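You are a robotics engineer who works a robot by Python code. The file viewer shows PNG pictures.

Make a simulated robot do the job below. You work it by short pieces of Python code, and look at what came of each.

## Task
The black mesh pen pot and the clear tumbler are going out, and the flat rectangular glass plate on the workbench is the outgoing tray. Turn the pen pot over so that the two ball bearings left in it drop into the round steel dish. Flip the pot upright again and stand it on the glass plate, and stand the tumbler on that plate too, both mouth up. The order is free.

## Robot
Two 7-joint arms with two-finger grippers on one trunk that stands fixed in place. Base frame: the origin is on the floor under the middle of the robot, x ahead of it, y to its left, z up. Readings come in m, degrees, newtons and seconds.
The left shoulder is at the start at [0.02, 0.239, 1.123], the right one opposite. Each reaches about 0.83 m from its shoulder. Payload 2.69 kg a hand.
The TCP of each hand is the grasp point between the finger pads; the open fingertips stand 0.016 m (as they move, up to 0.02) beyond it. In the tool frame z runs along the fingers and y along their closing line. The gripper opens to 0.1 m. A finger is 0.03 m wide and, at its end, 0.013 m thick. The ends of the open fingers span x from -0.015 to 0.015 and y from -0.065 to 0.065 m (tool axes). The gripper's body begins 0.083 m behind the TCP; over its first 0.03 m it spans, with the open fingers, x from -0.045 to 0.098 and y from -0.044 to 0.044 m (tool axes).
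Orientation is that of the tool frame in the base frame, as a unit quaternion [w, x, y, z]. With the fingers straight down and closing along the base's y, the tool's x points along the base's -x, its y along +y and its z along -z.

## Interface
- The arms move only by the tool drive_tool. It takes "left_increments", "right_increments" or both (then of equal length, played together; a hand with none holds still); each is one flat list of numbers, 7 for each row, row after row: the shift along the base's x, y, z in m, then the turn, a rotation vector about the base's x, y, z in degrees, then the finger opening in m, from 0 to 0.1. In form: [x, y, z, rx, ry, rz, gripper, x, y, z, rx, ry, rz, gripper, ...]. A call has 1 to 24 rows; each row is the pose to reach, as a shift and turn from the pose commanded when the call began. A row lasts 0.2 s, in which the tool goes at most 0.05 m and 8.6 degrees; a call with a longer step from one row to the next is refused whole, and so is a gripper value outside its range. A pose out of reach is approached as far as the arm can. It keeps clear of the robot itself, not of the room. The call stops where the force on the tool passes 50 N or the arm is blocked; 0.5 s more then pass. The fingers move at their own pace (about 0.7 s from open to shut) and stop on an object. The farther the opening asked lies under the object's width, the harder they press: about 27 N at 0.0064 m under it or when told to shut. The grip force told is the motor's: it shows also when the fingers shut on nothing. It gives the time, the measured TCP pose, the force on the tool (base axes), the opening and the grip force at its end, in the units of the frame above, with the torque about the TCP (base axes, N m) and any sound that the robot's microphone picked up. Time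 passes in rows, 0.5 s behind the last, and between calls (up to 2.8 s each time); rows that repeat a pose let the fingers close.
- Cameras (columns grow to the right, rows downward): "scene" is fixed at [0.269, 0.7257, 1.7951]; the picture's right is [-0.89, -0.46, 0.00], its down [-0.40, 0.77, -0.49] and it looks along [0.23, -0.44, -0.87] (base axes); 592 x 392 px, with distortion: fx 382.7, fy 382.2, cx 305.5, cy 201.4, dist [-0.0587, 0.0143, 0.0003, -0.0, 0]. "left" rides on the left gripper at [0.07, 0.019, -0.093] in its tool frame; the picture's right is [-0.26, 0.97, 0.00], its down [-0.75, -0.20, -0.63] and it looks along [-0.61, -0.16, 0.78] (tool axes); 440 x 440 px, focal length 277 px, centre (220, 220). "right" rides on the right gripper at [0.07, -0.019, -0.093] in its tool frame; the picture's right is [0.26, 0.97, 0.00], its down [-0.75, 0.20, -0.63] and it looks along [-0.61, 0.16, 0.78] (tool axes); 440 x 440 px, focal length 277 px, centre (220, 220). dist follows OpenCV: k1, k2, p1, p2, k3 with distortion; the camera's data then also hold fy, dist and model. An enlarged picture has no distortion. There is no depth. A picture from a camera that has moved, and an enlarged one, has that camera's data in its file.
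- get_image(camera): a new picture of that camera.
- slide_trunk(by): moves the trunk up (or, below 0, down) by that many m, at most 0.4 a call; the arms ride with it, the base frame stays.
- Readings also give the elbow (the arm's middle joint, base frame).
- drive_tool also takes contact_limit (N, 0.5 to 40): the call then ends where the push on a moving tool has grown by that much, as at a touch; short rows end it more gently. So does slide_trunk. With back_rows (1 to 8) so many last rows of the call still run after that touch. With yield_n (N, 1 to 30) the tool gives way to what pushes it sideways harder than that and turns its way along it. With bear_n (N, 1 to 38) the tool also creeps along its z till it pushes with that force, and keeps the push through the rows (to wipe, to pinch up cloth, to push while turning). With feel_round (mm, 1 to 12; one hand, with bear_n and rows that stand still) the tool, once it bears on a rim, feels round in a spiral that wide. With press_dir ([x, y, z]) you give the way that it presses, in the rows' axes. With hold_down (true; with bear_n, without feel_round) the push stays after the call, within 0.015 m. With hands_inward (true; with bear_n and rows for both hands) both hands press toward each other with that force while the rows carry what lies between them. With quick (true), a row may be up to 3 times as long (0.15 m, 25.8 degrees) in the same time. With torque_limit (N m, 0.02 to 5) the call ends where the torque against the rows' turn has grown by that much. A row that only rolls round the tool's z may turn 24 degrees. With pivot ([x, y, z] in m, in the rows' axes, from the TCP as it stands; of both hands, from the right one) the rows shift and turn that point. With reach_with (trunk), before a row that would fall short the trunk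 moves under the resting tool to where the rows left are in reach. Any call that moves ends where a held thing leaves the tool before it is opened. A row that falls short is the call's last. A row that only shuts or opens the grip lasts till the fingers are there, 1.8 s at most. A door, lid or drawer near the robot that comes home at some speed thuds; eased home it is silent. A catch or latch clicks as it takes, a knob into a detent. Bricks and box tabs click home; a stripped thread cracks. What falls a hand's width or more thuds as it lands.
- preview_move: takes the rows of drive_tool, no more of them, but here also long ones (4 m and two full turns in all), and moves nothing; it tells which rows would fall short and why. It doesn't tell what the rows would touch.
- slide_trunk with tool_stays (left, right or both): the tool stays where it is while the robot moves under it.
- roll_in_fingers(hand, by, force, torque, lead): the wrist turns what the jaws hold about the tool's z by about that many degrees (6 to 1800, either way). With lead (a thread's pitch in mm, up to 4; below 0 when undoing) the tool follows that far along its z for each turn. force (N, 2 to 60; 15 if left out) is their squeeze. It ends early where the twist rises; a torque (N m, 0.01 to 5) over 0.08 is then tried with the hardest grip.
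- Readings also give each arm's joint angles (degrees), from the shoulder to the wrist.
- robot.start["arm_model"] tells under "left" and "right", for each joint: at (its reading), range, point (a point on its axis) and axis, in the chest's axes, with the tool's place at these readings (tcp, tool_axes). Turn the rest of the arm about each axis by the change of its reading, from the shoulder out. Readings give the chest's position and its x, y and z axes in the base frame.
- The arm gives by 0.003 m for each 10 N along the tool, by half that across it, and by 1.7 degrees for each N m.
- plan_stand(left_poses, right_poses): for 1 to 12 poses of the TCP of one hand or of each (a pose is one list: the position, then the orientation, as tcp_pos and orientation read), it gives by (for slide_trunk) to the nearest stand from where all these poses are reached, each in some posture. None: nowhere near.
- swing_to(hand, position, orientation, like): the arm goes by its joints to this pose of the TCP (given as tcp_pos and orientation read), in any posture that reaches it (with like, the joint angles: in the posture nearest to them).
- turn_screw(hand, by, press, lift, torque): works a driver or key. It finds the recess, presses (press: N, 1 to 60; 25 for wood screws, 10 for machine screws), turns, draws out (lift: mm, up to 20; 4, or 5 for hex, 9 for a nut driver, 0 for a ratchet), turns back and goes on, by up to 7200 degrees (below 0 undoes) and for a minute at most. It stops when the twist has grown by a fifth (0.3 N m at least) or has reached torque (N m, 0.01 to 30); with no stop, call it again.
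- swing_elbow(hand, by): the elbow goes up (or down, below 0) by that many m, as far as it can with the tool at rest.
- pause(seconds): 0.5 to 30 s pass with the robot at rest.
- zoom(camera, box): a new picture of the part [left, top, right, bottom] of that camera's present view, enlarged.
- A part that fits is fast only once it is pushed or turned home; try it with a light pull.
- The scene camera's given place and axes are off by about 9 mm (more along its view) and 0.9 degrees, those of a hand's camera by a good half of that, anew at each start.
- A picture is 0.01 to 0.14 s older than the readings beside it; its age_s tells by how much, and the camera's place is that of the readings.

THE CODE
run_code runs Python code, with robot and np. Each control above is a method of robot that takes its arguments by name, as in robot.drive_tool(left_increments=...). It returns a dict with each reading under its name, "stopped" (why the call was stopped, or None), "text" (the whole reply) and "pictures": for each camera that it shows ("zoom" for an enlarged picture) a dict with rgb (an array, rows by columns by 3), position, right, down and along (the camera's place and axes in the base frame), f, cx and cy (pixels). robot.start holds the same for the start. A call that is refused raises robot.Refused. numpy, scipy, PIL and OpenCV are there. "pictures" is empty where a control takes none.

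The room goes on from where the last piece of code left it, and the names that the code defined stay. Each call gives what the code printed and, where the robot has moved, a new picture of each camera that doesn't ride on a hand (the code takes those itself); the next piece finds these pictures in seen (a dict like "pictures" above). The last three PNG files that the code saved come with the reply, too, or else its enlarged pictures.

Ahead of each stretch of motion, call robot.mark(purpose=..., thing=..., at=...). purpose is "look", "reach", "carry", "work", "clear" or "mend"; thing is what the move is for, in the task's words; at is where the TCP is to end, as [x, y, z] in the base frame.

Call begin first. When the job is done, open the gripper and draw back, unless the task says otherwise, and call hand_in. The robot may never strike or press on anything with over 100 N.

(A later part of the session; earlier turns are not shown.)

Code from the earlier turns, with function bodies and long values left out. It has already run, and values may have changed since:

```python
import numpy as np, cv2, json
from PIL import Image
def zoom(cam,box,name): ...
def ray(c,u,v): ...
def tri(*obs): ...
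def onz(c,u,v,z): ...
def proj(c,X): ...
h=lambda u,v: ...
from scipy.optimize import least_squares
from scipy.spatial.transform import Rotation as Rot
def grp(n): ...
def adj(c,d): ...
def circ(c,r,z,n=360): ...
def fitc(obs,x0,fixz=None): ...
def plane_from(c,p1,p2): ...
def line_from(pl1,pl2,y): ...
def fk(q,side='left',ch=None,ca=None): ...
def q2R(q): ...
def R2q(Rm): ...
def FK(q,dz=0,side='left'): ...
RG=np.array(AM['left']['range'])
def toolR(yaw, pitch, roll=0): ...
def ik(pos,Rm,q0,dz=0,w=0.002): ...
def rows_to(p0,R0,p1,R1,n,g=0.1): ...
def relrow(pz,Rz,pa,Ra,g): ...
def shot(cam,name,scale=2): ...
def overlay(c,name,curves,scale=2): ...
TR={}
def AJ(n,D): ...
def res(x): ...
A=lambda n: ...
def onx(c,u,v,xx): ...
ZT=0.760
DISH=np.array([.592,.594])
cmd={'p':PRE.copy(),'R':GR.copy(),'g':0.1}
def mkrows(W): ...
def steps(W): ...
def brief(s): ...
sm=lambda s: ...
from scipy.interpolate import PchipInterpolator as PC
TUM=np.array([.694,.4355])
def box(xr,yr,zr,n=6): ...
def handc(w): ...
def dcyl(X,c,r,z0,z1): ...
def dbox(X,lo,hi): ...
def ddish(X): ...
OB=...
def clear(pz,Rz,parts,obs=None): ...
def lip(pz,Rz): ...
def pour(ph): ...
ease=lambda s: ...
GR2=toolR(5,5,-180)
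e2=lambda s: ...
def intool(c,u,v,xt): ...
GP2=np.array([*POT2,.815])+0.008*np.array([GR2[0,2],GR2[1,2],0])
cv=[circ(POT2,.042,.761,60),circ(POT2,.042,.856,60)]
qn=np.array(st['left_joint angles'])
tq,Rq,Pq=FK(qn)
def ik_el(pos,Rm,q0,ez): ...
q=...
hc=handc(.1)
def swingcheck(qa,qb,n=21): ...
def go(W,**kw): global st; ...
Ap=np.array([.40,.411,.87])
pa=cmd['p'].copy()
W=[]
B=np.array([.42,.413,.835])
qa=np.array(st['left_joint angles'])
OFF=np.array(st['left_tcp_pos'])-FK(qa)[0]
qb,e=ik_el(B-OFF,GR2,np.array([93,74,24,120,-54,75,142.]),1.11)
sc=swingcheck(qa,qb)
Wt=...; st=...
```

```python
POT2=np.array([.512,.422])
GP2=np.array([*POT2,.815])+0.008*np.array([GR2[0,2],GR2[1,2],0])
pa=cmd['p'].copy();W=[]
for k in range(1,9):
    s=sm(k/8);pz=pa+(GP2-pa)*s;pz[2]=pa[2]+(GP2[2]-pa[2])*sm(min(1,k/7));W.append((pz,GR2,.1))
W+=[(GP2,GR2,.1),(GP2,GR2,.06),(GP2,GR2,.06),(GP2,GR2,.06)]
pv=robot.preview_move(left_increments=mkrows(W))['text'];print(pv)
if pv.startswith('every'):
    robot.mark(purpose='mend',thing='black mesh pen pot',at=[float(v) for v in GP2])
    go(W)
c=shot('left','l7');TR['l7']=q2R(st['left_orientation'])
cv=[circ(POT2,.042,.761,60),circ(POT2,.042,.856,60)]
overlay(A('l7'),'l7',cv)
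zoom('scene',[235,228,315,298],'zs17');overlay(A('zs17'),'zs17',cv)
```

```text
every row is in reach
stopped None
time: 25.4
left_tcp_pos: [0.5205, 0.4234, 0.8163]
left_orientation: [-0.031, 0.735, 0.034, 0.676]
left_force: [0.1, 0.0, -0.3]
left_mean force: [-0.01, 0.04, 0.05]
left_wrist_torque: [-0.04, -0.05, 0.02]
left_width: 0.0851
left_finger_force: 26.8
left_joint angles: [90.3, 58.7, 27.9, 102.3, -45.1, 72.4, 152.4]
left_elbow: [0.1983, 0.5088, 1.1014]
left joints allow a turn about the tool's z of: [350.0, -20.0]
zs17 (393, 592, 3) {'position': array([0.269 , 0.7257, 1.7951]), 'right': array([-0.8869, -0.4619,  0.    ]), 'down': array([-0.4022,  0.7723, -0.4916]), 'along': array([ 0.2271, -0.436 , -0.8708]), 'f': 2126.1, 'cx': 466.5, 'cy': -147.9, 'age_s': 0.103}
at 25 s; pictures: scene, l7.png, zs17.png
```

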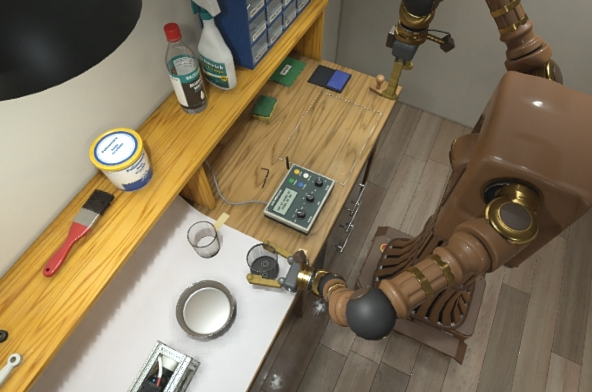

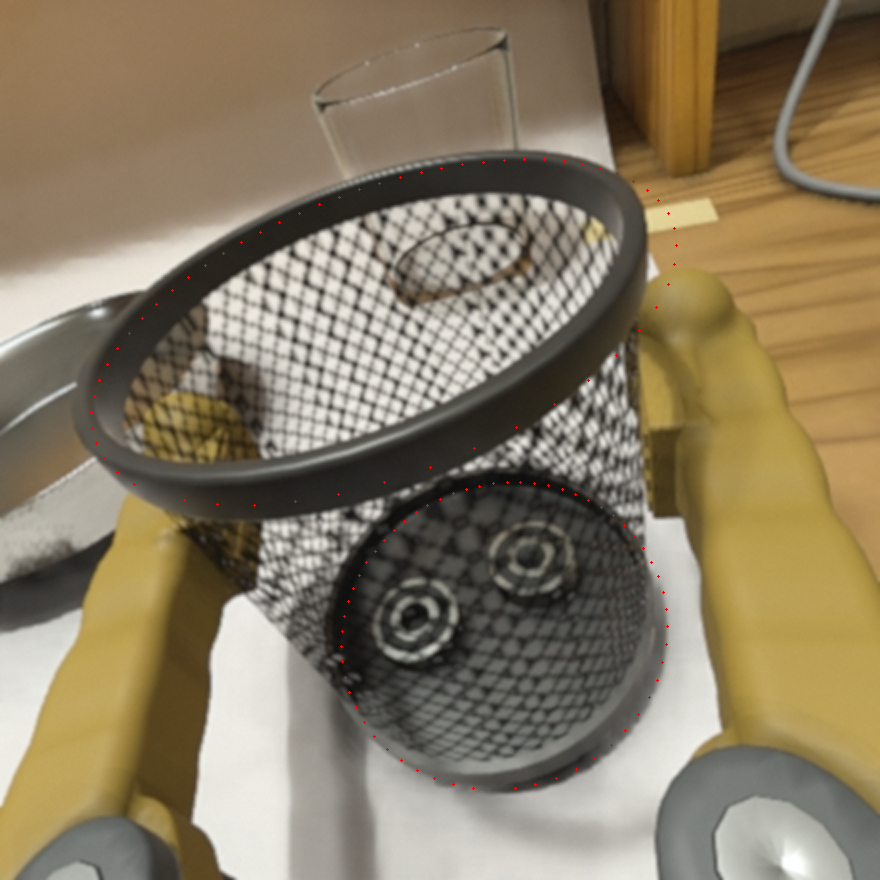

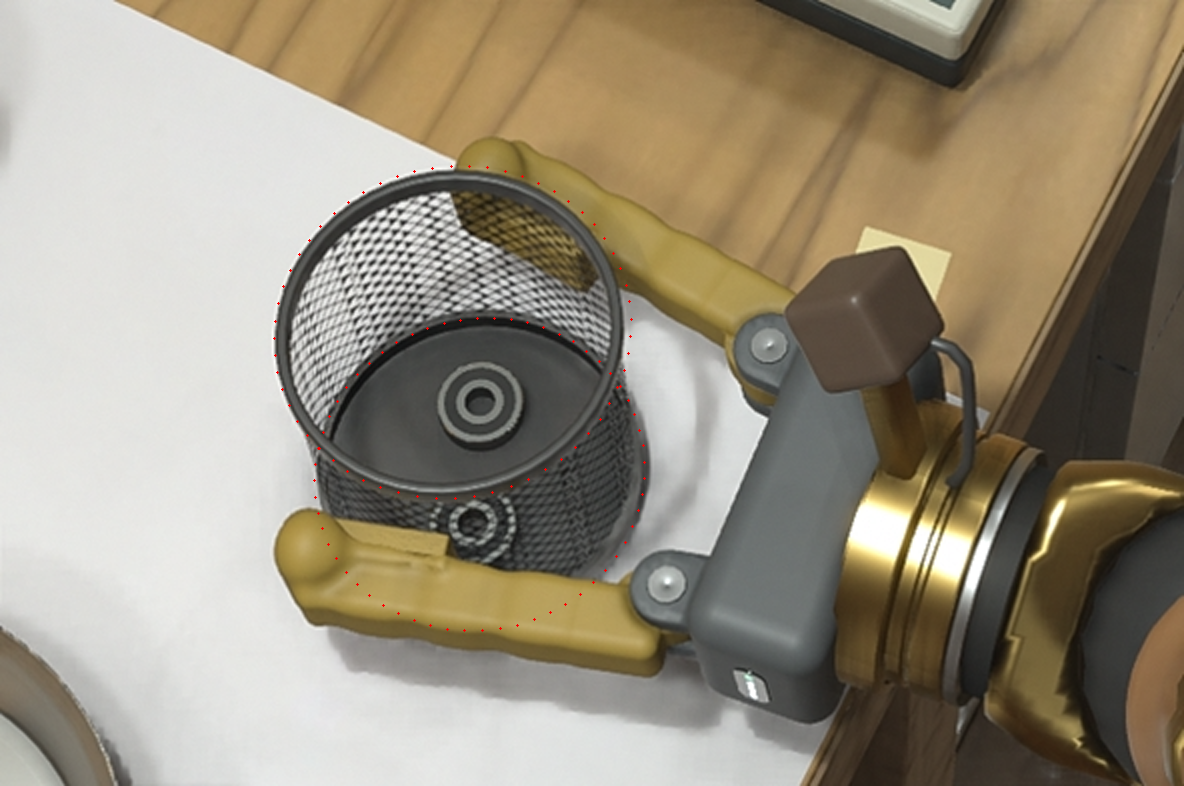

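```python
LIFT=GP2+[0,0,.05]
W=[(GP2+(LIFT-GP2)*sm(k/6),GR2,.06) for k in range(1,7)]
robot.mark(purpose='carry',thing='black mesh pen pot',at=[float(v) for v in LIFT])
go(W)
c=shot('left','l8');TR['l8']=q2R(st['left_orientation'])
tl=np.array(st['left_tcp_pos']);Rl=TR['l8']
def potcurves(tl,Rl): return [((circ(POT2,.042,z,60)-GP2)@GR2)@Rl.T+tl for z in(.761,.856)]
overlay(A('l8'),'l8',potcurves(tl,Rl))
zoom('scene',[230,223,310,293],'zs18');overlay(A('zs18'),'zs18',potcurves(tl,Rl))
```

```text
stopped None
time: 27.0
left_tcp_pos: [0.5203, 0.4231, 0.8659]
left_orientation: [-0.029, 0.736, 0.033, 0.675]
left_force: [0.9, 0.9, -0.4]
left_wrist_torque: [0.01, 0.03, 0.0]
left_width: 0.0851
left_finger_force: 26.8
left_joint angles: [101.3, 65.1, 25.7, 110.2, -43.9, 66.9, 146.0]
left_elbow: [0.1707, 0.5211, 1.1266]
left joints allow a turn about the tool's z of: [340.0, -30.0]
zs18 (393, 592, 3) {'position': array([0.269 , 0.7257, 1.7951]), 'right': array([-0.8869, -0.4619,  0.    ]), 'down': array([-0.4022,  0.7723, -0.4916]), 'along': array([ 0.2271, -0.436 , -0.8708]), 'f': 2128.7, 'cx': 494.3, 'cy': -120.4, 'age_s': 0.102}
at 27 s; pictures: scene, l8.png, zs18.png
```

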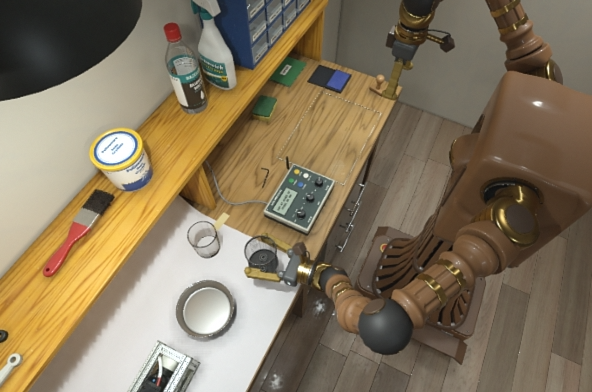

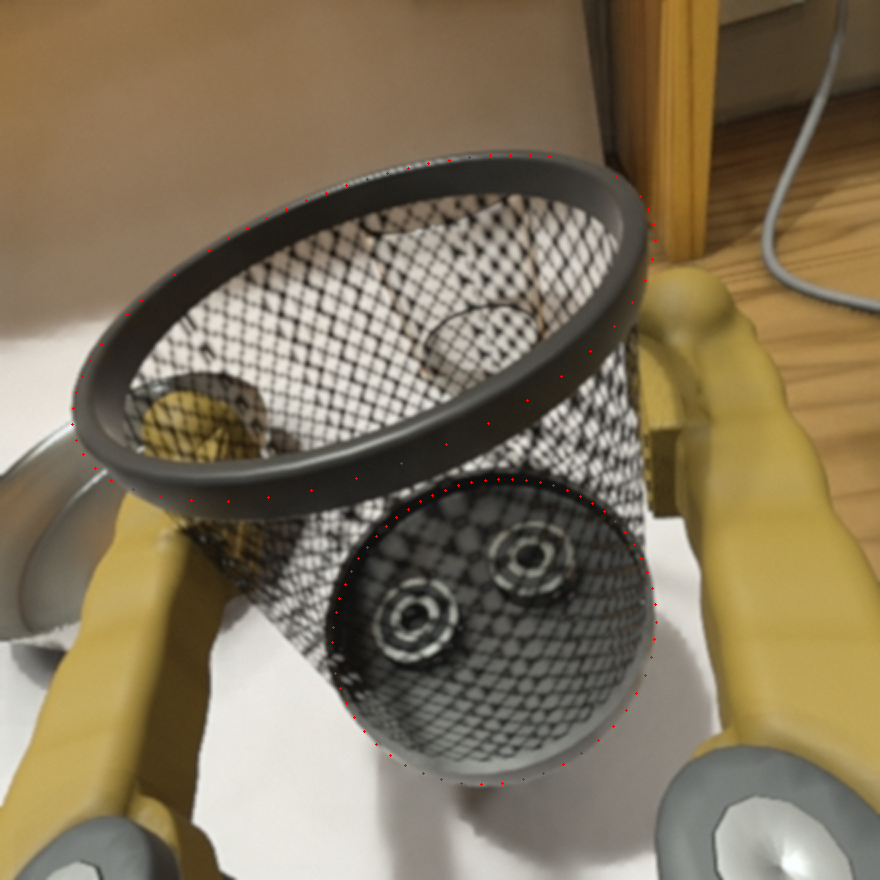

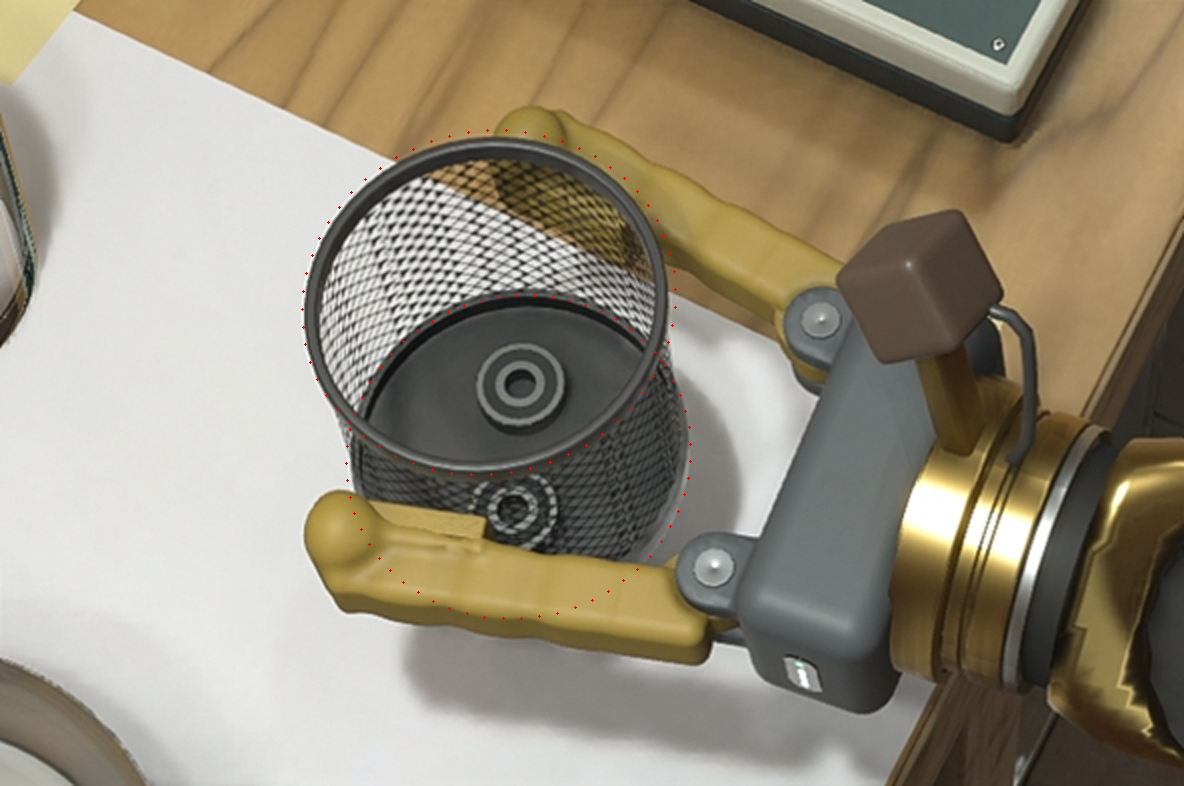

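```python
OB.pop('pot',None)
ut=GR2.T@[0,0,1.];ct=GR2.T@(np.array([*POT2,.815])-GP2)
potc=(np.vstack([circ(POT2,.043,z,36) for z in np.linspace(.76,.857,9)])-GP2)@GR2
def handc(w):
    return {'fing':np.vstack([box((-.016,.016),(s*w/2,s*(w/2+.019)),(-.083,.02)) for s in(-1,1)]),
       'body':np.vstack([box((-.022,.022),(-.048,.048),(-.12,-.07),7),box((-.047,0),(-.022,.022),(-.12,-.065),6),circ([0,0],.042,-.12,24),circ([0,0],.042,-.15,24)]),'cam':box((.04,.1),(-.012,.048),(-.13,-.075)),
       'wrist':box((-.045,.045),(-.045,.045),(-.26,-.16))}
parts=handc(.085);parts['pot']=potc
def lip(pz,Rz):
    u=Rz@ut;th=np.degrees(np.arccos(np.clip(u[2],-1,1)));d=-(np.array([0,0,1.])-u[2]*u);d/=max(np.linalg.norm(d),1e-9)
    return th,pz+Rz@ct+.041*u+.041*d,np.degrees(np.arctan2(u[1],u[0]))
KF=np.array([[50,.585,.625,.897,15,10],[90,.590,.636,.884,16,12],[115,.592,.632,.878,16,14],[140,.595,.618,.876,16,16],[174,.599,.600,.877,16,17]])
fK=PC(KF[:,0],KF[:,1:])
def pour(ph):
    k=fK(ph);return k[:3],toolR(k[3],k[4],ph-180)
K1=np.array([[0,*LIFT,5,5,0],[.3,.538,.478,.893,8,6.5,10],[.65,.565,.565,.902,12,8.5,30],[1,*KF[0,1:],50]])
f1=PC(K1[:,0],K1[:,1:])
W1=[(f1(ease(k/12))[:3],toolR(*f1(ease(k/12))[3:5],f1(ease(k/12))[5]-180),0.06) for k in range(1,13)]
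W2=[(*pour(50+124*ease(k/22)),0.06) for k in range(1,23)]
for (pz,Rz,g),s_ in zip(W1+W2,steps(W1+W2)):
    th,lp,hd=lip(pz,Rz);print(pz.round(3),s_,'tilt',round(th),'hd',round(hd),'lip',(lp-[*DISH,ZT]).round(3),clear(pz,Rz,parts))
print(robot.preview_move(left_increments=mkrows((W1+W2)[1::2]))['text'])
```

```text
[0.523 0.43  0.871] (0.01, 1.2) tilt 1 hd -74 lip [-0.066 -0.204  0.151] [(0.055, 'pot', 'table'), (0.064, 'pot', 'dish'), (0.065, 'fing', 'dish')]
[0.526 0.442 0.879] (0.014, 2.0) tilt 3 hd -74 lip [-0.062 -0.194  0.157] [(0.054, 'pot', 'dish'), (0.061, 'pot', 'table'), (0.067, 'fing', 'dish')]
[0.531 0.457 0.887] (0.018, 2.9) tilt 6 hd -74 lip [-0.056 -0.181  0.163] [(0.045, 'pot', 'dish'), (0.067, 'pot', 'table'), (0.073, 'fing', 'dish')]
[0.538 0.476 0.893] (0.021, 3.8) tilt 10 hd -74 lip [-0.049 -0.164  0.166] [(0.041, 'pot', 'dish'), (0.071, 'pot', 'table'), (0.079, 'fing', 'dish')]
[0.545 0.5   0.897] (0.025, 5.0) tilt 15 hd -74 lip [-0.041 -0.143  0.166] [(0.039, 'pot', 'dish'), (0.073, 'pot', 'table'), (0.085, 'fing', 'dish')]
[0.554 0.529 0.9  ] (0.03, 6.2) tilt 21 hd -74 lip [-0.031 -0.117  0.164] [(0.033, 'pot', 'dish'), (0.068, 'fing', 'dish'), (0.074, 'pot', 'table')]
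[0.562 0.555 0.902] (0.028, 6.5) tilt 27 hd -73 lip [-0.022 -0.093  0.16 ] [(0.032, 'pot', 'dish'), (0.054, 'fing', 'dish'), (0.068, 'body', 'dish')]
[0.569 0.576 0.902] (0.022, 5.9) tilt 33 hd -73 lip [-0.015 -0.073  0.154] [(0.037, 'pot', 'dish'), (0.053, 'fing', 'dish'), (0.063, 'body', 'dish')]
[0.574 0.594 0.901] (0.018, 5.3) tilt 39 hd -73 lip [-0.009 -0.057  0.148] [(0.041, 'pot', 'dish'), (0.054, 'fing', 'dish'), (0.061, 'body', 'dish')]
[0.579 0.608 0.9  ] (0.015, 4.7) tilt 43 hd -73 lip [-0.004 -0.043  0.143] [(0.041, 'pot', 'dish'), (0.051, 'pot', 'rig'), (0.053, 'fing', 'dish')]
[0.583 0.618 0.898] (0.011, 3.8) tilt 47 hd -73 lip [-0.    -0.033  0.137] [(0.039, 'pot', 'dish'), (0.043, 'pot', 'rig'), (0.051, 'fing', 'dish')]
[0.585 0.625 0.897] (0.007, 2.7) tilt 50 hd -73 lip [ 0.002 -0.026  0.133] [(0.036, 'pot', 'dish'), (0.037, 'pot', 'rig'), (0.049, 'fing', 'dish')]
[0.585 0.627 0.896] (0.002, 2.9) tilt 53 hd -73 lip [ 0.002 -0.024  0.129] [(0.034, 'pot', 'dish'), (0.035, 'pot', 'rig'), (0.046, 'fing', 'dish')]
[0.586 0.628 0.895] (0.002, 3.7) tilt 56 hd -74 lip [ 0.002 -0.022  0.124] [(0.031, 'pot', 'dish'), (0.033, 'pot', 'rig'), (0.044, 'fing', 'dish')]
[0.587 0.63  0.893] (0.003, 4.4) tilt 61 hd -74 lip [ 0.002 -0.019  0.118] [(0.029, 'pot', 'dish'), (0.03, 'pot', 'rig'), (0.041, 'fing', 'dish')]
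[0.587 0.632 0.891] (0.003, 5.0) tilt 66 hd -75 lip [ 0.001 -0.016  0.112] [(0.027, 'pot', 'rig'), (0.028, 'pot', 'dish'), (0.038, 'fing', 'dish')]
[0.588 0.634 0.889] (0.003, 5.5) tilt 71 hd -76 lip [ 0.001 -0.012  0.105] [(0.024, 'pot', 'rig'), (0.03, 'pot', 'dish'), (0.036, 'fing', 'dish')]
[0.589 0.635 0.888] (0.002, 6.0) tilt 77 hd -77 lip [ 0.    -0.008  0.098] [(0.02, 'pot', 'rig'), (0.033, 'fing', 'dish'), (0.033, 'pot', 'dish')]
[0.589 0.636 0.886] (0.002, 6.4) tilt 83 hd -78 lip [-0.001 -0.004  0.091] [(0.017, 'pot', 'rig'), (0.028, 'fing', 'dish'), (0.037, 'pot', 'dish')]
[0.59  0.636 0.884] (0.002, 6.7) tilt 90 hd -79 lip [-0.002  0.     0.085] [(0.015, 'pot', 'rig'), (0.022, 'fing', 'dish'), (0.039, 'pot', 'dish')]
[0.591 0.636 0.882] (0.002, 7.0) tilt 96 hd -81 lip [-0.003  0.004  0.078] [(0.014, 'pot', 'rig'), (0.019, 'fing', 'dish'), (0.039, 'cam', 'dish')]
[0.591 0.634 0.88 ] (0.002, 7.1) tilt 103 hd -82 lip [-0.004  0.009  0.073] [(0.016, 'pot', 'rig'), (0.019, 'fing', 'dish'), (0.029, 'cam', 'dish')]
[0.592 0.633 0.878] (0.002, 7.2) tilt 110 hd -85 lip [-0.006  0.013  0.068] [(0.019, 'fing', 'dish'), (0.02, 'cam', 'dish'), (0.021, 'pot', 'rig')]
[0.592 0.631 0.878] (0.002, 7.2) tilt 117 hd -87 lip [-0.006  0.017  0.065] [(0.015, 'cam', 'dish'), (0.019, 'fing', 'dish'), (0.027, 'pot', 'rig')]
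[0.593 0.627 0.877] (0.004, 7.1) tilt 123 hd -90 lip [-0.006  0.019  0.062] [(0.013, 'cam', 'dish'), (0.02, 'fing', 'dish'), (0.028, 'fing', 'rig')]
[0.594 0.622 0.876] (0.005, 7.0) tilt 129 hd -94 lip [-0.006  0.021  0.061] [(0.013, 'cam', 'dish'), (0.022, 'fing', 'dish'), (0.028, 'fing', 'rig')]
[0.595 0.618 0.876] (0.004, 6.7) tilt 135 hd -99 lip [-0.004  0.023  0.061] [(0.014, 'cam', 'dish'), (0.023, 'fing', 'dish'), (0.029, 'fing', 'rig')]
[0.596 0.615 0.876] (0.004, 6.4) tilt 140 hd -104 lip [-0.002  0.024  0.061] [(0.015, 'cam', 'dish'), (0.025, 'fing', 'dish'), (0.031, 'fing', 'rig')]
[0.596 0.611 0.876] (0.003, 6.0) tilt 145 hd -110 lip [0.001 0.025 0.062] [(0.015, 'cam', 'dish'), (0.028, 'fing', 'dish'), (0.031, 'cam', 'table')]
[0.597 0.608 0.876] (0.003, 5.6) tilt 149 hd -117 lip [0.004 0.025 0.063] [(0.016, 'cam', 'dish'), (0.032, 'cam', 'table'), (0.032, 'fing', 'dish')]
[0.598 0.606 0.876] (0.003, 5.0) tilt 152 hd -125 lip [0.008 0.024 0.064] [(0.017, 'cam', 'dish'), (0.033, 'cam', 'table'), (0.037, 'fing', 'dish')]
[0.598 0.603 0.877] (0.002, 4.4) tilt 155 hd -133 lip [0.012 0.022 0.065] [(0.017, 'cam', 'dish'), (0.035, 'cam', 'table'), (0.041, 'fing', 'dish')]
[0.599 0.602 0.877] (0.002, 3.7) tilt 156 hd -141 lip [0.016 0.019 0.066] [(0.018, 'cam', 'dish'), (0.037, 'cam', 'table'), (0.044, 'fing', 'dish')]
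[0.599 0.6   0.877] (0.002, 2.9) tilt 157 hd -148 lip [0.019 0.016 0.066] [(0.018, 'cam', 'dish'), (0.039, 'cam', 'table'), (0.045, 'fing', 'rig')]
every row is in reach
at 27 s; pictures: scene
```

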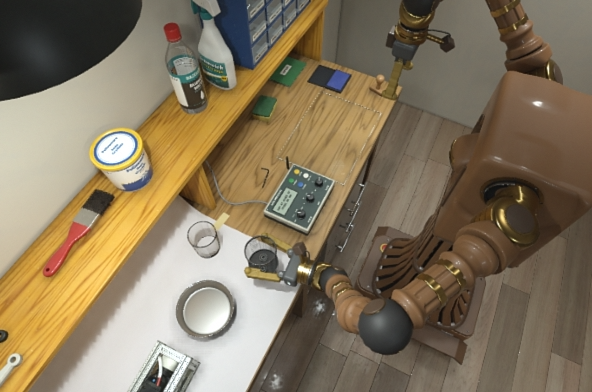

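```python
robot.mark(purpose='carry',thing='black mesh pen pot',at=[float(v) for v in W1[-1][0]])
go(W1)
c=shot('left','l9');TR['l9']=q2R(st['left_orientation'])
tl=np.array(st['left_tcp_pos']);Rl=TR['l9']
rig=np.array([[x_,.708,z_] for x_ in np.linspace(.53,.66,27) for z_ in(.76,.84)])
overlay(A('l9'),'l9',potcurves(tl,Rl)+[circ(DISH,.075,.80,80),rig])
zoom('scene',[130,250,320,392],'zs19');overlay(A('zs19'),'zs19',potcurves(tl,Rl)+[circ(DISH,.075,.80,80),rig])
```

```text
stopped None
time: 29.9
left_tcp_pos: [0.5852, 0.6248, 0.8962]
left_orientation: [-0.346, 0.73, -0.229, 0.543]
left_force: [0.0, -0.9, -1.0]
left_wrist_torque: [-0.01, 0.0, 0.0]
left_width: 0.0851
left_finger_force: 26.7
left_joint angles: [114.7, 60.1, 8.6, 78.2, -45.1, 42.8, 125.6]
left_elbow: [0.1817, 0.5163, 1.1598]
left joints allow a turn about the tool's z of: [360.0, -60.0]
zs19 (393, 592, 3) {'position': array([0.269 , 0.7257, 1.7951]), 'right': array([-0.8869, -0.4619,  0.    ]), 'down': array([-0.4022,  0.7723, -0.4916]), 'along': array([ 0.2271, -0.436 , -0.8708]), 'f': 1022.6, 'cx': 516.6, 'cy': -130.2, 'age_s': 0.067}
at 30 s; pictures: scene, l9.png, zs19.png
```

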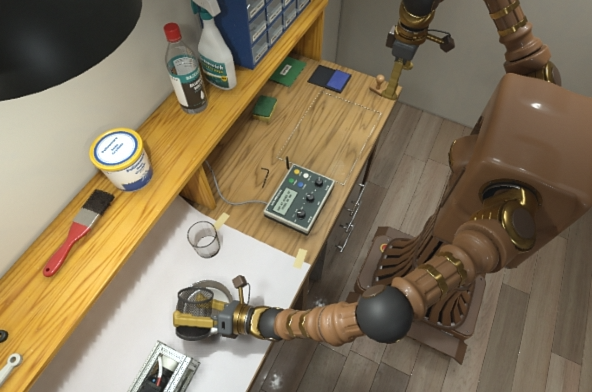

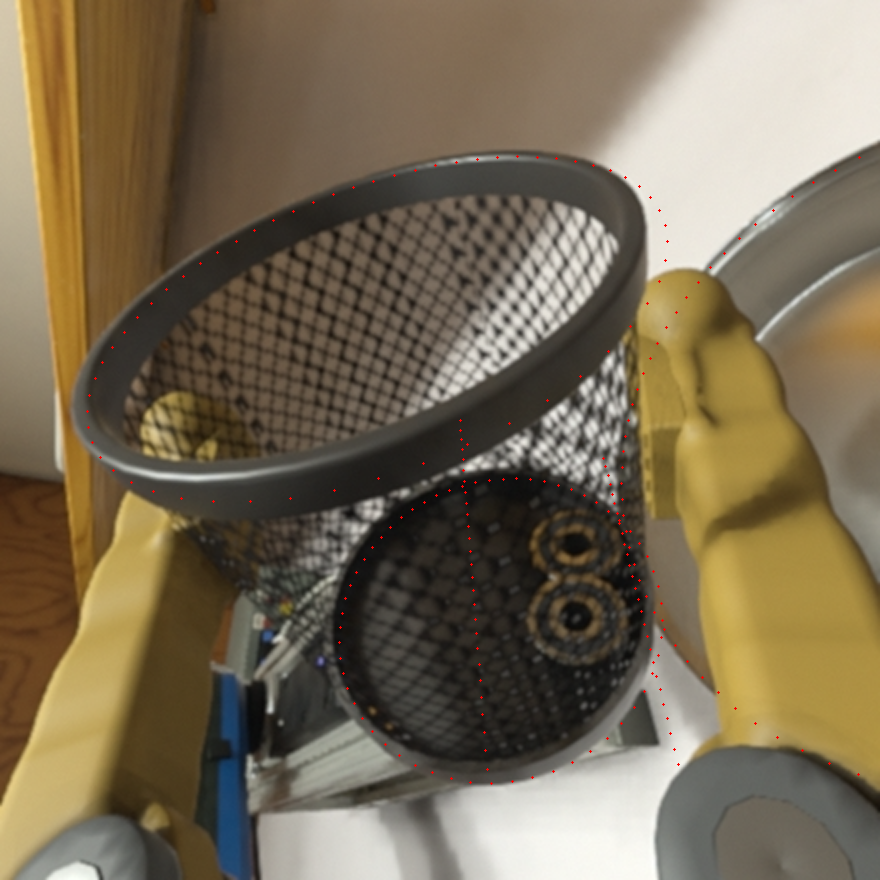

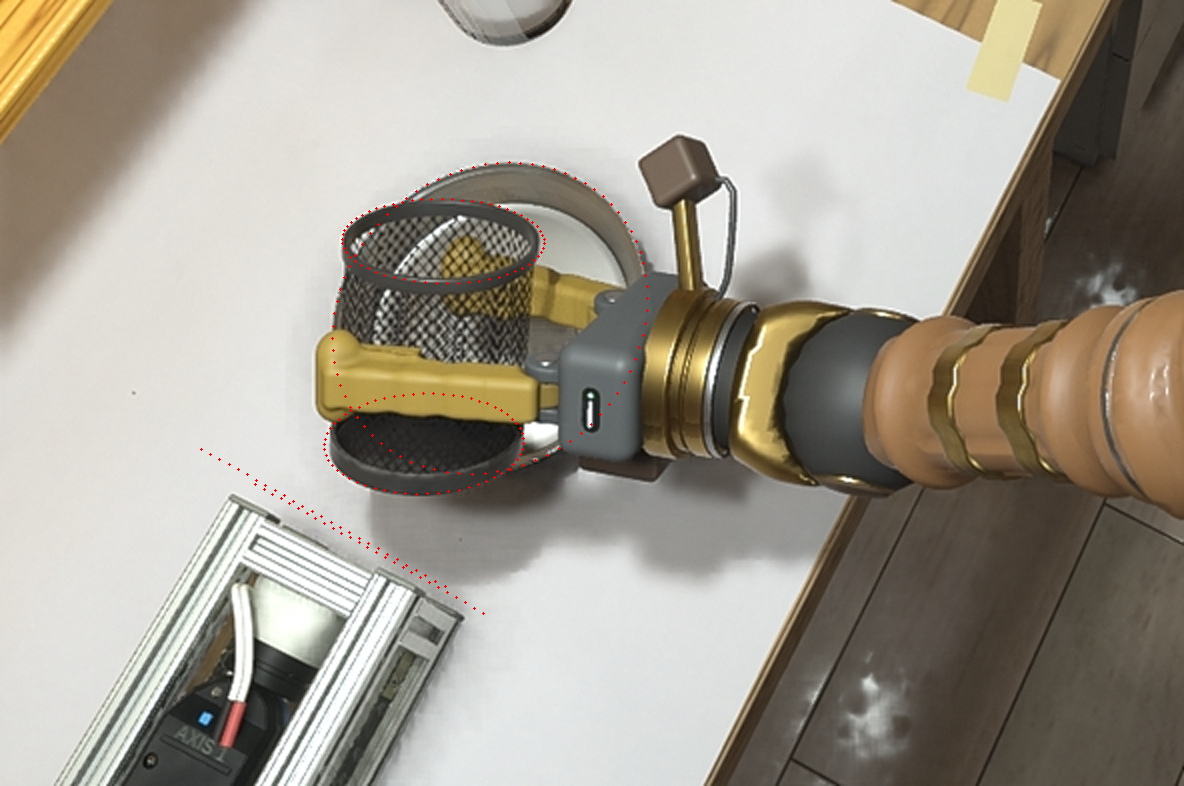

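```python
KF=np.array([[50,.585,.625,.897,15,10],[90,.590,.638,.884,16,12],[115,.592,.637,.877,16,14],[140,.595,.621,.876,16,16],[174,.598,.601,.877,16,17]])
fK=PC(KF[:,0],KF[:,1:])
W2=[(*pour(50+124*ease(k/22)),0.06) for k in range(1,23)]
print(min(clear(pz,Rz,parts)[0] for pz,Rz,g in W2))
pv=robot.preview_move(left_increments=mkrows(W2))['text'];print(pv)
if pv.startswith('every'):
    robot.mark(purpose='work',thing='black mesh pen pot',at=[float(v) for v in W2[-1][0]])
    go(W2)
c=shot('left','l10');TR['l10']=q2R(st['left_orientation'])
z=zoom('scene',[160,260,270,350],'zs20');Image.fromarray(z['rgb']).resize((1184,786),Image.LANCZOS).save('zs20.png')
```

```text
(0.011, 'cam', 'dish')
every row is in reach
stopped None
time: 35.4
left_tcp_pos: [0.5971, 0.6016, 0.8764]
left_orientation: [0.592, -0.155, 0.789, 0.049]
left_force: [0.0, -0.5, -1.4]
left_wrist_torque: [-0.01, 0.0, 0.04]
left_width: 0.0851
left_finger_force: 26.8
left_joint angles: [106.7, 24.9, -28.5, 79.2, -24.6, 55.2, 37.7]
left_elbow: [0.3014, 0.3847, 1.1848]
left joints allow a turn about the tool's z of: [320.0, -280.0]
zs20 (393, 592, 3) {'position': array([0.269 , 0.7257, 1.7951]), 'right': array([-0.8869, -0.4619,  0.    ]), 'down': array([-0.4022,  0.7723, -0.4916]), 'along': array([ 0.2271, -0.436 , -0.8708]), 'f': 1624.6, 'cx': 685.4, 'cy': -249.7, 'age_s': 0.047}
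at 35 s; pictures: scene, l10.png, zs20.png
```

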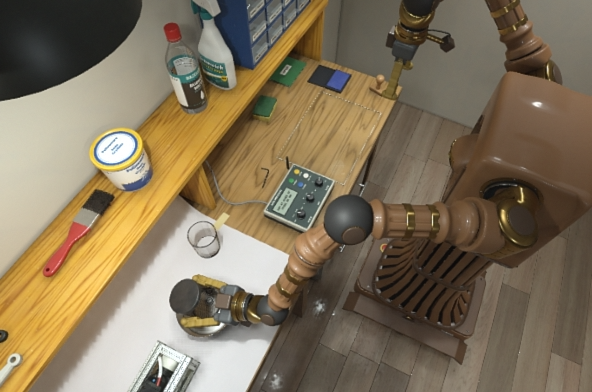

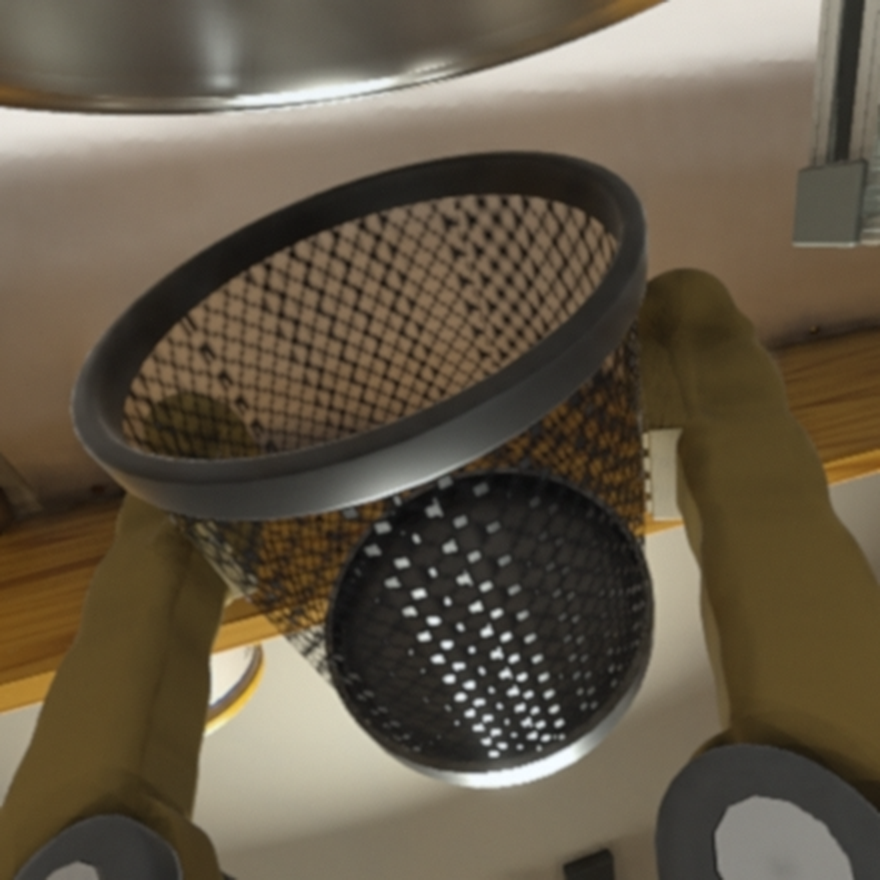

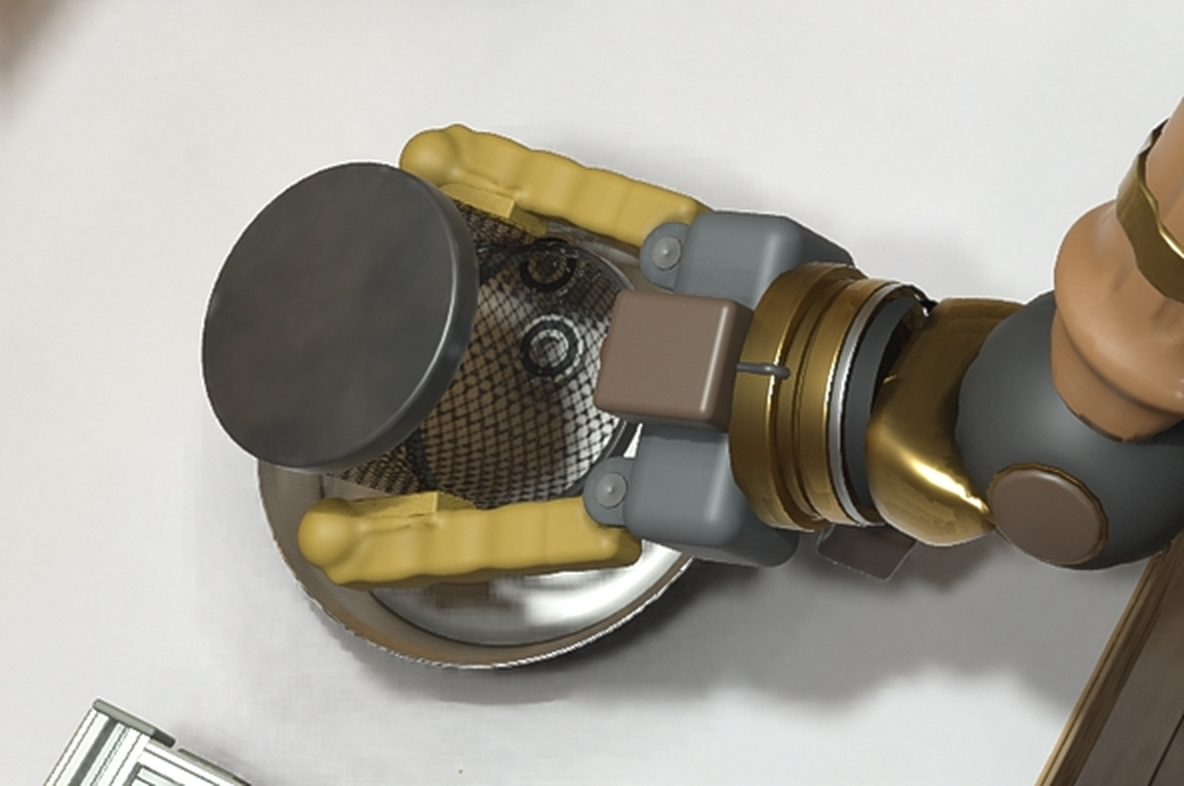

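```python
PLR=toolR(-20,5,-180);PP=np.array([.525,-.165]);PL=np.array([*PP,.82])+0.008*np.array([PLR[0,2],PLR[1,2],0])
HOV=PL+[0,0,.02]
K=np.array([[0,*cmd['p'],16,17,174],[.14,.585,.575,.915,14,15.5,150],[.35,.555,.42,.945,7,12.5,113],[.6,.538,.15,.95,-5,9,68],[.84,.533,-.12,.915,-16,6,26],[1,*HOV,-20,5,0]])
f=PC(K[:,0],K[:,1:]);e3=lambda s:0.78*s+0.22*sm(s)
W=[]
for k in range(1,25):
    v=f(e3(k/24));W.append((v[:3],toolR(v[3],v[4],v[5]-180),.06))
for (pz,Rz,g),s_ in zip(W,steps(W)): print(pz.round(3),s_,round(lip(pz,Rz)[0]),clear(pz,Rz,parts))
print(robot.preview_move(left_increments=mkrows(W))['text'])
```

```text
[0.595 0.599 0.888] (0.011, 5.6) 155 [(0.023, 'cam', 'dish'), (0.046, 'cam', 'table'), (0.05, 'fing', 'rig')]
[0.592 0.593 0.898] (0.012, 6.0) 152 [(0.03, 'cam', 'dish'), (0.054, 'cam', 'table'), (0.061, 'fing', 'dish')]
[0.589 0.584 0.908] (0.014, 6.3) 148 [(0.038, 'cam', 'dish'), (0.062, 'cam', 'table'), (0.067, 'pot', 'dish')]
[0.584 0.573 0.916] (0.015, 6.7) 143 [(0.05, 'cam', 'dish'), (0.07, 'cam', 'table'), (0.07, 'pot', 'dish')]
[0.579 0.554 0.924] (0.021, 7.0) 137 [(0.07, 'pot', 'dish'), (0.071, 'cam', 'dish'), (0.079, 'cam', 'table')]
[0.572 0.525 0.932] (0.031, 7.2) 131 [(0.071, 'pot', 'dish'), (0.077, 'fing', 'dish'), (0.082, 'pot', 'tumb')]
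[0.565 0.489 0.938] (0.037, 7.5) 124 [(0.074, 'fing', 'dish'), (0.079, 'pot', 'tumb'), (0.091, 'pot', 'dish')]
[0.559 0.449 0.943] (0.041, 7.7) 117 [(0.087, 'pot', 'tumb'), (0.093, 'fing', 'dish'), (0.097, 'fing', 'tumb')]
[0.554 0.409 0.945] (0.041, 7.9) 109 [(0.076, 'cam', 'pend'), (0.099, 'fing', 'tumb'), (0.101, 'pot', 'tumb')]
[0.55  0.365 0.947] (0.044, 8.0) 101 [(0.073, 'cam', 'pend'), (0.094, 'pot', 'pend'), (0.104, 'fing', 'pend')]
[0.546 0.316 0.948] (0.049, 8.2) 93 [(0.067, 'fing', 'pend'), (0.082, 'pot', 'pend'), (0.086, 'cam', 'pend')]
[0.543 0.264 0.949] (0.052, 8.3) 85 [(0.062, 'fing', 'pend'), (0.084, 'pot', 'pend'), (0.091, 'body', 'pend')]
[0.54  0.211 0.95 ] (0.053, 8.3) 77 [(0.062, 'fing', 'pend'), (0.075, 'pot', 'pend'), (0.089, 'body', 'pend')]
[0.538 0.159 0.95 ] (0.052, 8.2) 69 [(0.062, 'fing', 'pend'), (0.069, 'pot', 'pend'), (0.078, 'fing', 'ant')]
[0.537 0.105 0.949] (0.054, 8.1) 61 [(0.063, 'fing', 'pend'), (0.063, 'pot', 'pend'), (0.068, 'fing', 'ant')]
[0.536 0.045 0.945] (0.06, 8.0) 53 [(0.056, 'pot', 'pend'), (0.061, 'pot', 'ant'), (0.081, 'fing', 'pend')]
[ 0.535 -0.014  0.938] (0.059, 7.9) 45 [(0.082, 'pot', 'pend'), (0.09, 'pot', 'ant'), (0.093, 'body', 'pend')]
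[ 0.534 -0.065  0.93 ] (0.052, 7.6) 38 [(0.101, 'pot', 'table'), (0.11, 'pot', 'pend'), (0.118, 'body', 'pend')]
[ 0.533 -0.104  0.921] (0.04, 7.3) 30 [(0.092, 'pot', 'table'), (0.114, 'fing', 'table'), (0.117, 'body', 'table')]
[ 0.533 -0.126  0.911] (0.024, 6.9) 24 [(0.084, 'pot', 'table'), (0.107, 'body', 'table'), (0.11, 'fing', 'table')]
[ 0.533 -0.143  0.897] (0.022, 6.5) 17 [(0.072, 'pot', 'table'), (0.092, 'body', 'table'), (0.102, 'fing', 'table')]
[ 0.533 -0.156  0.879] (0.022, 6.1) 11 [(0.057, 'pot', 'table'), (0.075, 'body', 'table'), (0.089, 'wrist', 'table')]
[ 0.533 -0.165  0.86 ] (0.021, 5.7) 5 [(0.041, 'pot', 'table'), (0.057, 'body', 'table'), (0.072, 'wrist', 'table')]
[ 0.532 -0.168  0.84 ] (0.02, 5.3) 0 [(0.025, 'pot', 'table'), (0.039, 'body', 'table'), (0.049, 'wrist', 'table')]
every row is in reach
at 35 s; pictures: scene
```

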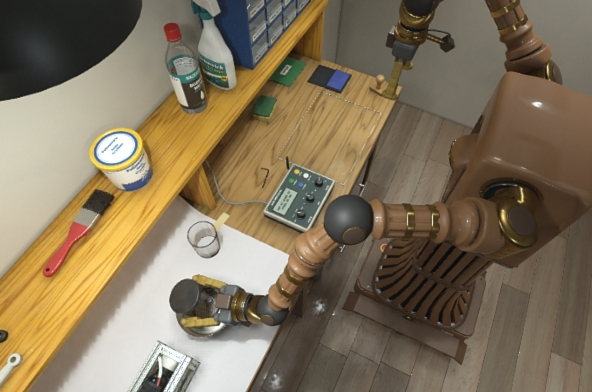

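```python
def prof(n,a,b):
    # cumulative 0..1 with smooth ramps of a rows in, b rows out
    k=np.arange(n)+.5;v=np.minimum(1,np.minimum(np.sin(np.clip(k/a,0,1)*np.pi/2),np.sin(np.clip((n-k)/b,0,1)*np.pi/2)))
    return np.cumsum(v)/v.sum()
n=24;pa=cmd['p'].copy()
vy=np.minimum(1,np.minimum(sm(np.clip((np.arange(n)+.5)/6.5,0,1)),sm(np.clip((n-np.arange(n)-.5)/7.5,0,1))));sy=np.cumsum(vy)/vy.sum()
sr=prof(n,2.5,3.5)
fz=PC([0,3,7,12,16,19,22,24],[pa[2],.908,.94,.948,.94,.91,.862,HOV[2]])
W=[]
for k in range(n):
    pz=np.array([pa[0]+(HOV[0]-pa[0])*(1-(1-sy[k])**2.5),pa[1]+(HOV[1]-pa[1])*sy[k],fz(k+1)])
    W.append((pz,toolR(16-36*sy[k],17-12*sr[k],174*(1-sr[k])-180),.06))
print(steps(W));cl=[clear(pz,Rz,parts)[0] for pz,Rz,g in W];print(cl)
pv=robot.preview_move(left_increments=mkrows(W))['text'];print(pv)
TRg=toolR(5,10,-180);TG=np.array([*TUM,.813])+0.008*np.array([TRg[0,2],TRg[1,2],0])
Wt=W[1::2]+[(PL,PLR,.1),(PL-.09*PLR[:,2]+[0,0,.06],PLR,.1),(np.array([.5,.15,.93]),toolR(-8,8,-180),.1),(TG-.11*TRg[:,2],TRg,.1),(TG,TRg,.1),(TG+[-.03,0,.1],TRg,.1),(np.array([.55,.15,.93]),toolR(-8,10,-180),.1),(np.array([.53,-.03,.82]),toolR(-15,10,-180),.1)]
print(robot.preview_move(left_increments=mkrows(Wt))['text'])
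ok=pv.startswith('every') and max(s_[0] for s_ in steps(W))<.0495 and max(s_[1] for s_ in steps(W))<8.55 and min(cl)[0]>.018
print(ok)
```

```text
[(0.011, 2.5), (0.012, 6.4), (0.018, 7.8), (0.027, 7.7), (0.037, 7.7), (0.044, 7.7), (0.046, 7.7), (0.046, 7.8), (0.046, 7.8), (0.046, 7.8), (0.045, 7.8), (0.045, 7.8), (0.045, 7.9), (0.045, 7.9), (0.045, 7.9), (0.045, 7.9), (0.046, 7.9), (0.044, 8.0), (0.039, 7.9), (0.033, 7.9), (0.027, 7.9), (0.019, 7.2), (0.013, 5.0), (0.01, 1.8)]
[(0.021, 'cam', 'dish'), (0.027, 'cam', 'dish'), (0.036, 'cam', 'dish'), (0.056, 'cam', 'dish'), (0.067, 'pot', 'dish'), (0.067, 'pot', 'tumb'), (0.08, 'pot', 'tumb'), (0.061, 'cam', 'pend'), (0.062, 'cam', 'pend'), (0.06, 'fing', 'pend'), (0.061, 'fing', 'pend'), (0.061, 'fing', 'pend'), (0.059, 'fing', 'pend'), (0.058, 'fing', 'pend'), (0.058, 'pot', 'pend'), (0.058, 'pot', 'pend'), (0.083, 'pot', 'pend'), (0.093, 'pot', 'table'), (0.081, 'pot', 'table'), (0.068, 'pot', 'table'), (0.054, 'pot', 'table'), (0.042, 'pot', 'table'), (0.034, 'pot', 'table'), (0.025, 'pot', 'table')]
every row is in reach
every row is in reach
True
at 35 s; pictures: scene
```

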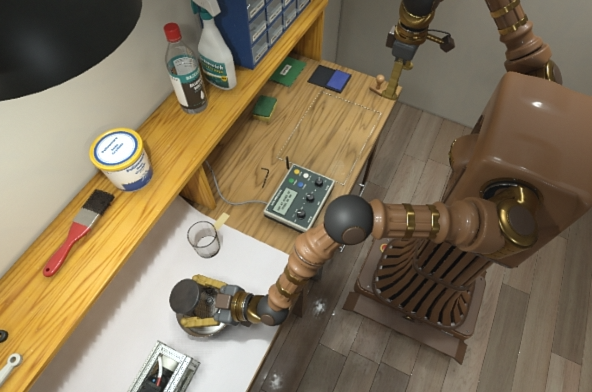

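```python
robot.mark(purpose='carry',thing='black mesh pen pot',at=[float(v) for v in PL])
go(W)
c=shot('left','l11');TR['l11']=q2R(st['left_orientation'])
tl=np.array(st['left_tcp_pos']);Rl=TR['l11']
cs=np.array([[.4258,.0535],[.6713,.0542],[.6715,-.3015],[.426,-.302],[.4258,.0535]])
plate=np.vstack([np.c_[np.linspace(a,b,40),np.full(40,.764)] for a,b in zip(cs[:-1],cs[1:])])
overlay(A('l11'),'l11',potcurves(tl,Rl)+[plate[40:120]])
z=zoom('scene',[160,260,270,350],'zs21')
zoom('scene',[270,70,410,200],'zs22');overlay(A('zs22'),'zs22',potcurves(tl,Rl)+[plate])
```

```text
stopped None
time: 41.3
left_tcp_pos: [0.5331, -0.1674, 0.8408]
left_orientation: [0.118, 0.726, -0.128, 0.665]
left_force: [-1.3, -0.7, -1.2]
left_wrist_torque: [0.01, -0.01, 0.0]
left_width: 0.0851
left_finger_force: 27.0
left_joint angles: [73.3, -9.9, 59.5, 76.8, -15.9, 74.4, 119.6]
left_elbow: [0.3148, 0.1582, 1.0169]
left joints allow a turn about the tool's z of: [70.0, -90.0]
zs21 (393, 592, 3) {'position': array([0.269 , 0.7257, 1.7951]), 'right': array([-0.8869, -0.4619,  0.    ]), 'down': array([-0.4022,  0.7723, -0.4916]), 'along': array([ 0.2271, -0.436 , -0.8708]), 'f': 1624.6, 'cx': 685.4, 'cy': -249.7, 'age_s': 0.06}
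zs22 (393, 592, 3) {'position': array([0.269 , 0.7257, 1.7951]), 'right': array([-0.8869, -0.4619,  0.    ]), 'down': array([-0.4022,  0.7723, -0.4916]), 'along': array([ 0.2271, -0.436 , -0.8708]), 'f': 1140.5, 'cx': 191.7, 'cy': 396.6, 'age_s': 0.06}
at 41 s; pictures: scene, l11.png, zs21.png, zs22.png
```

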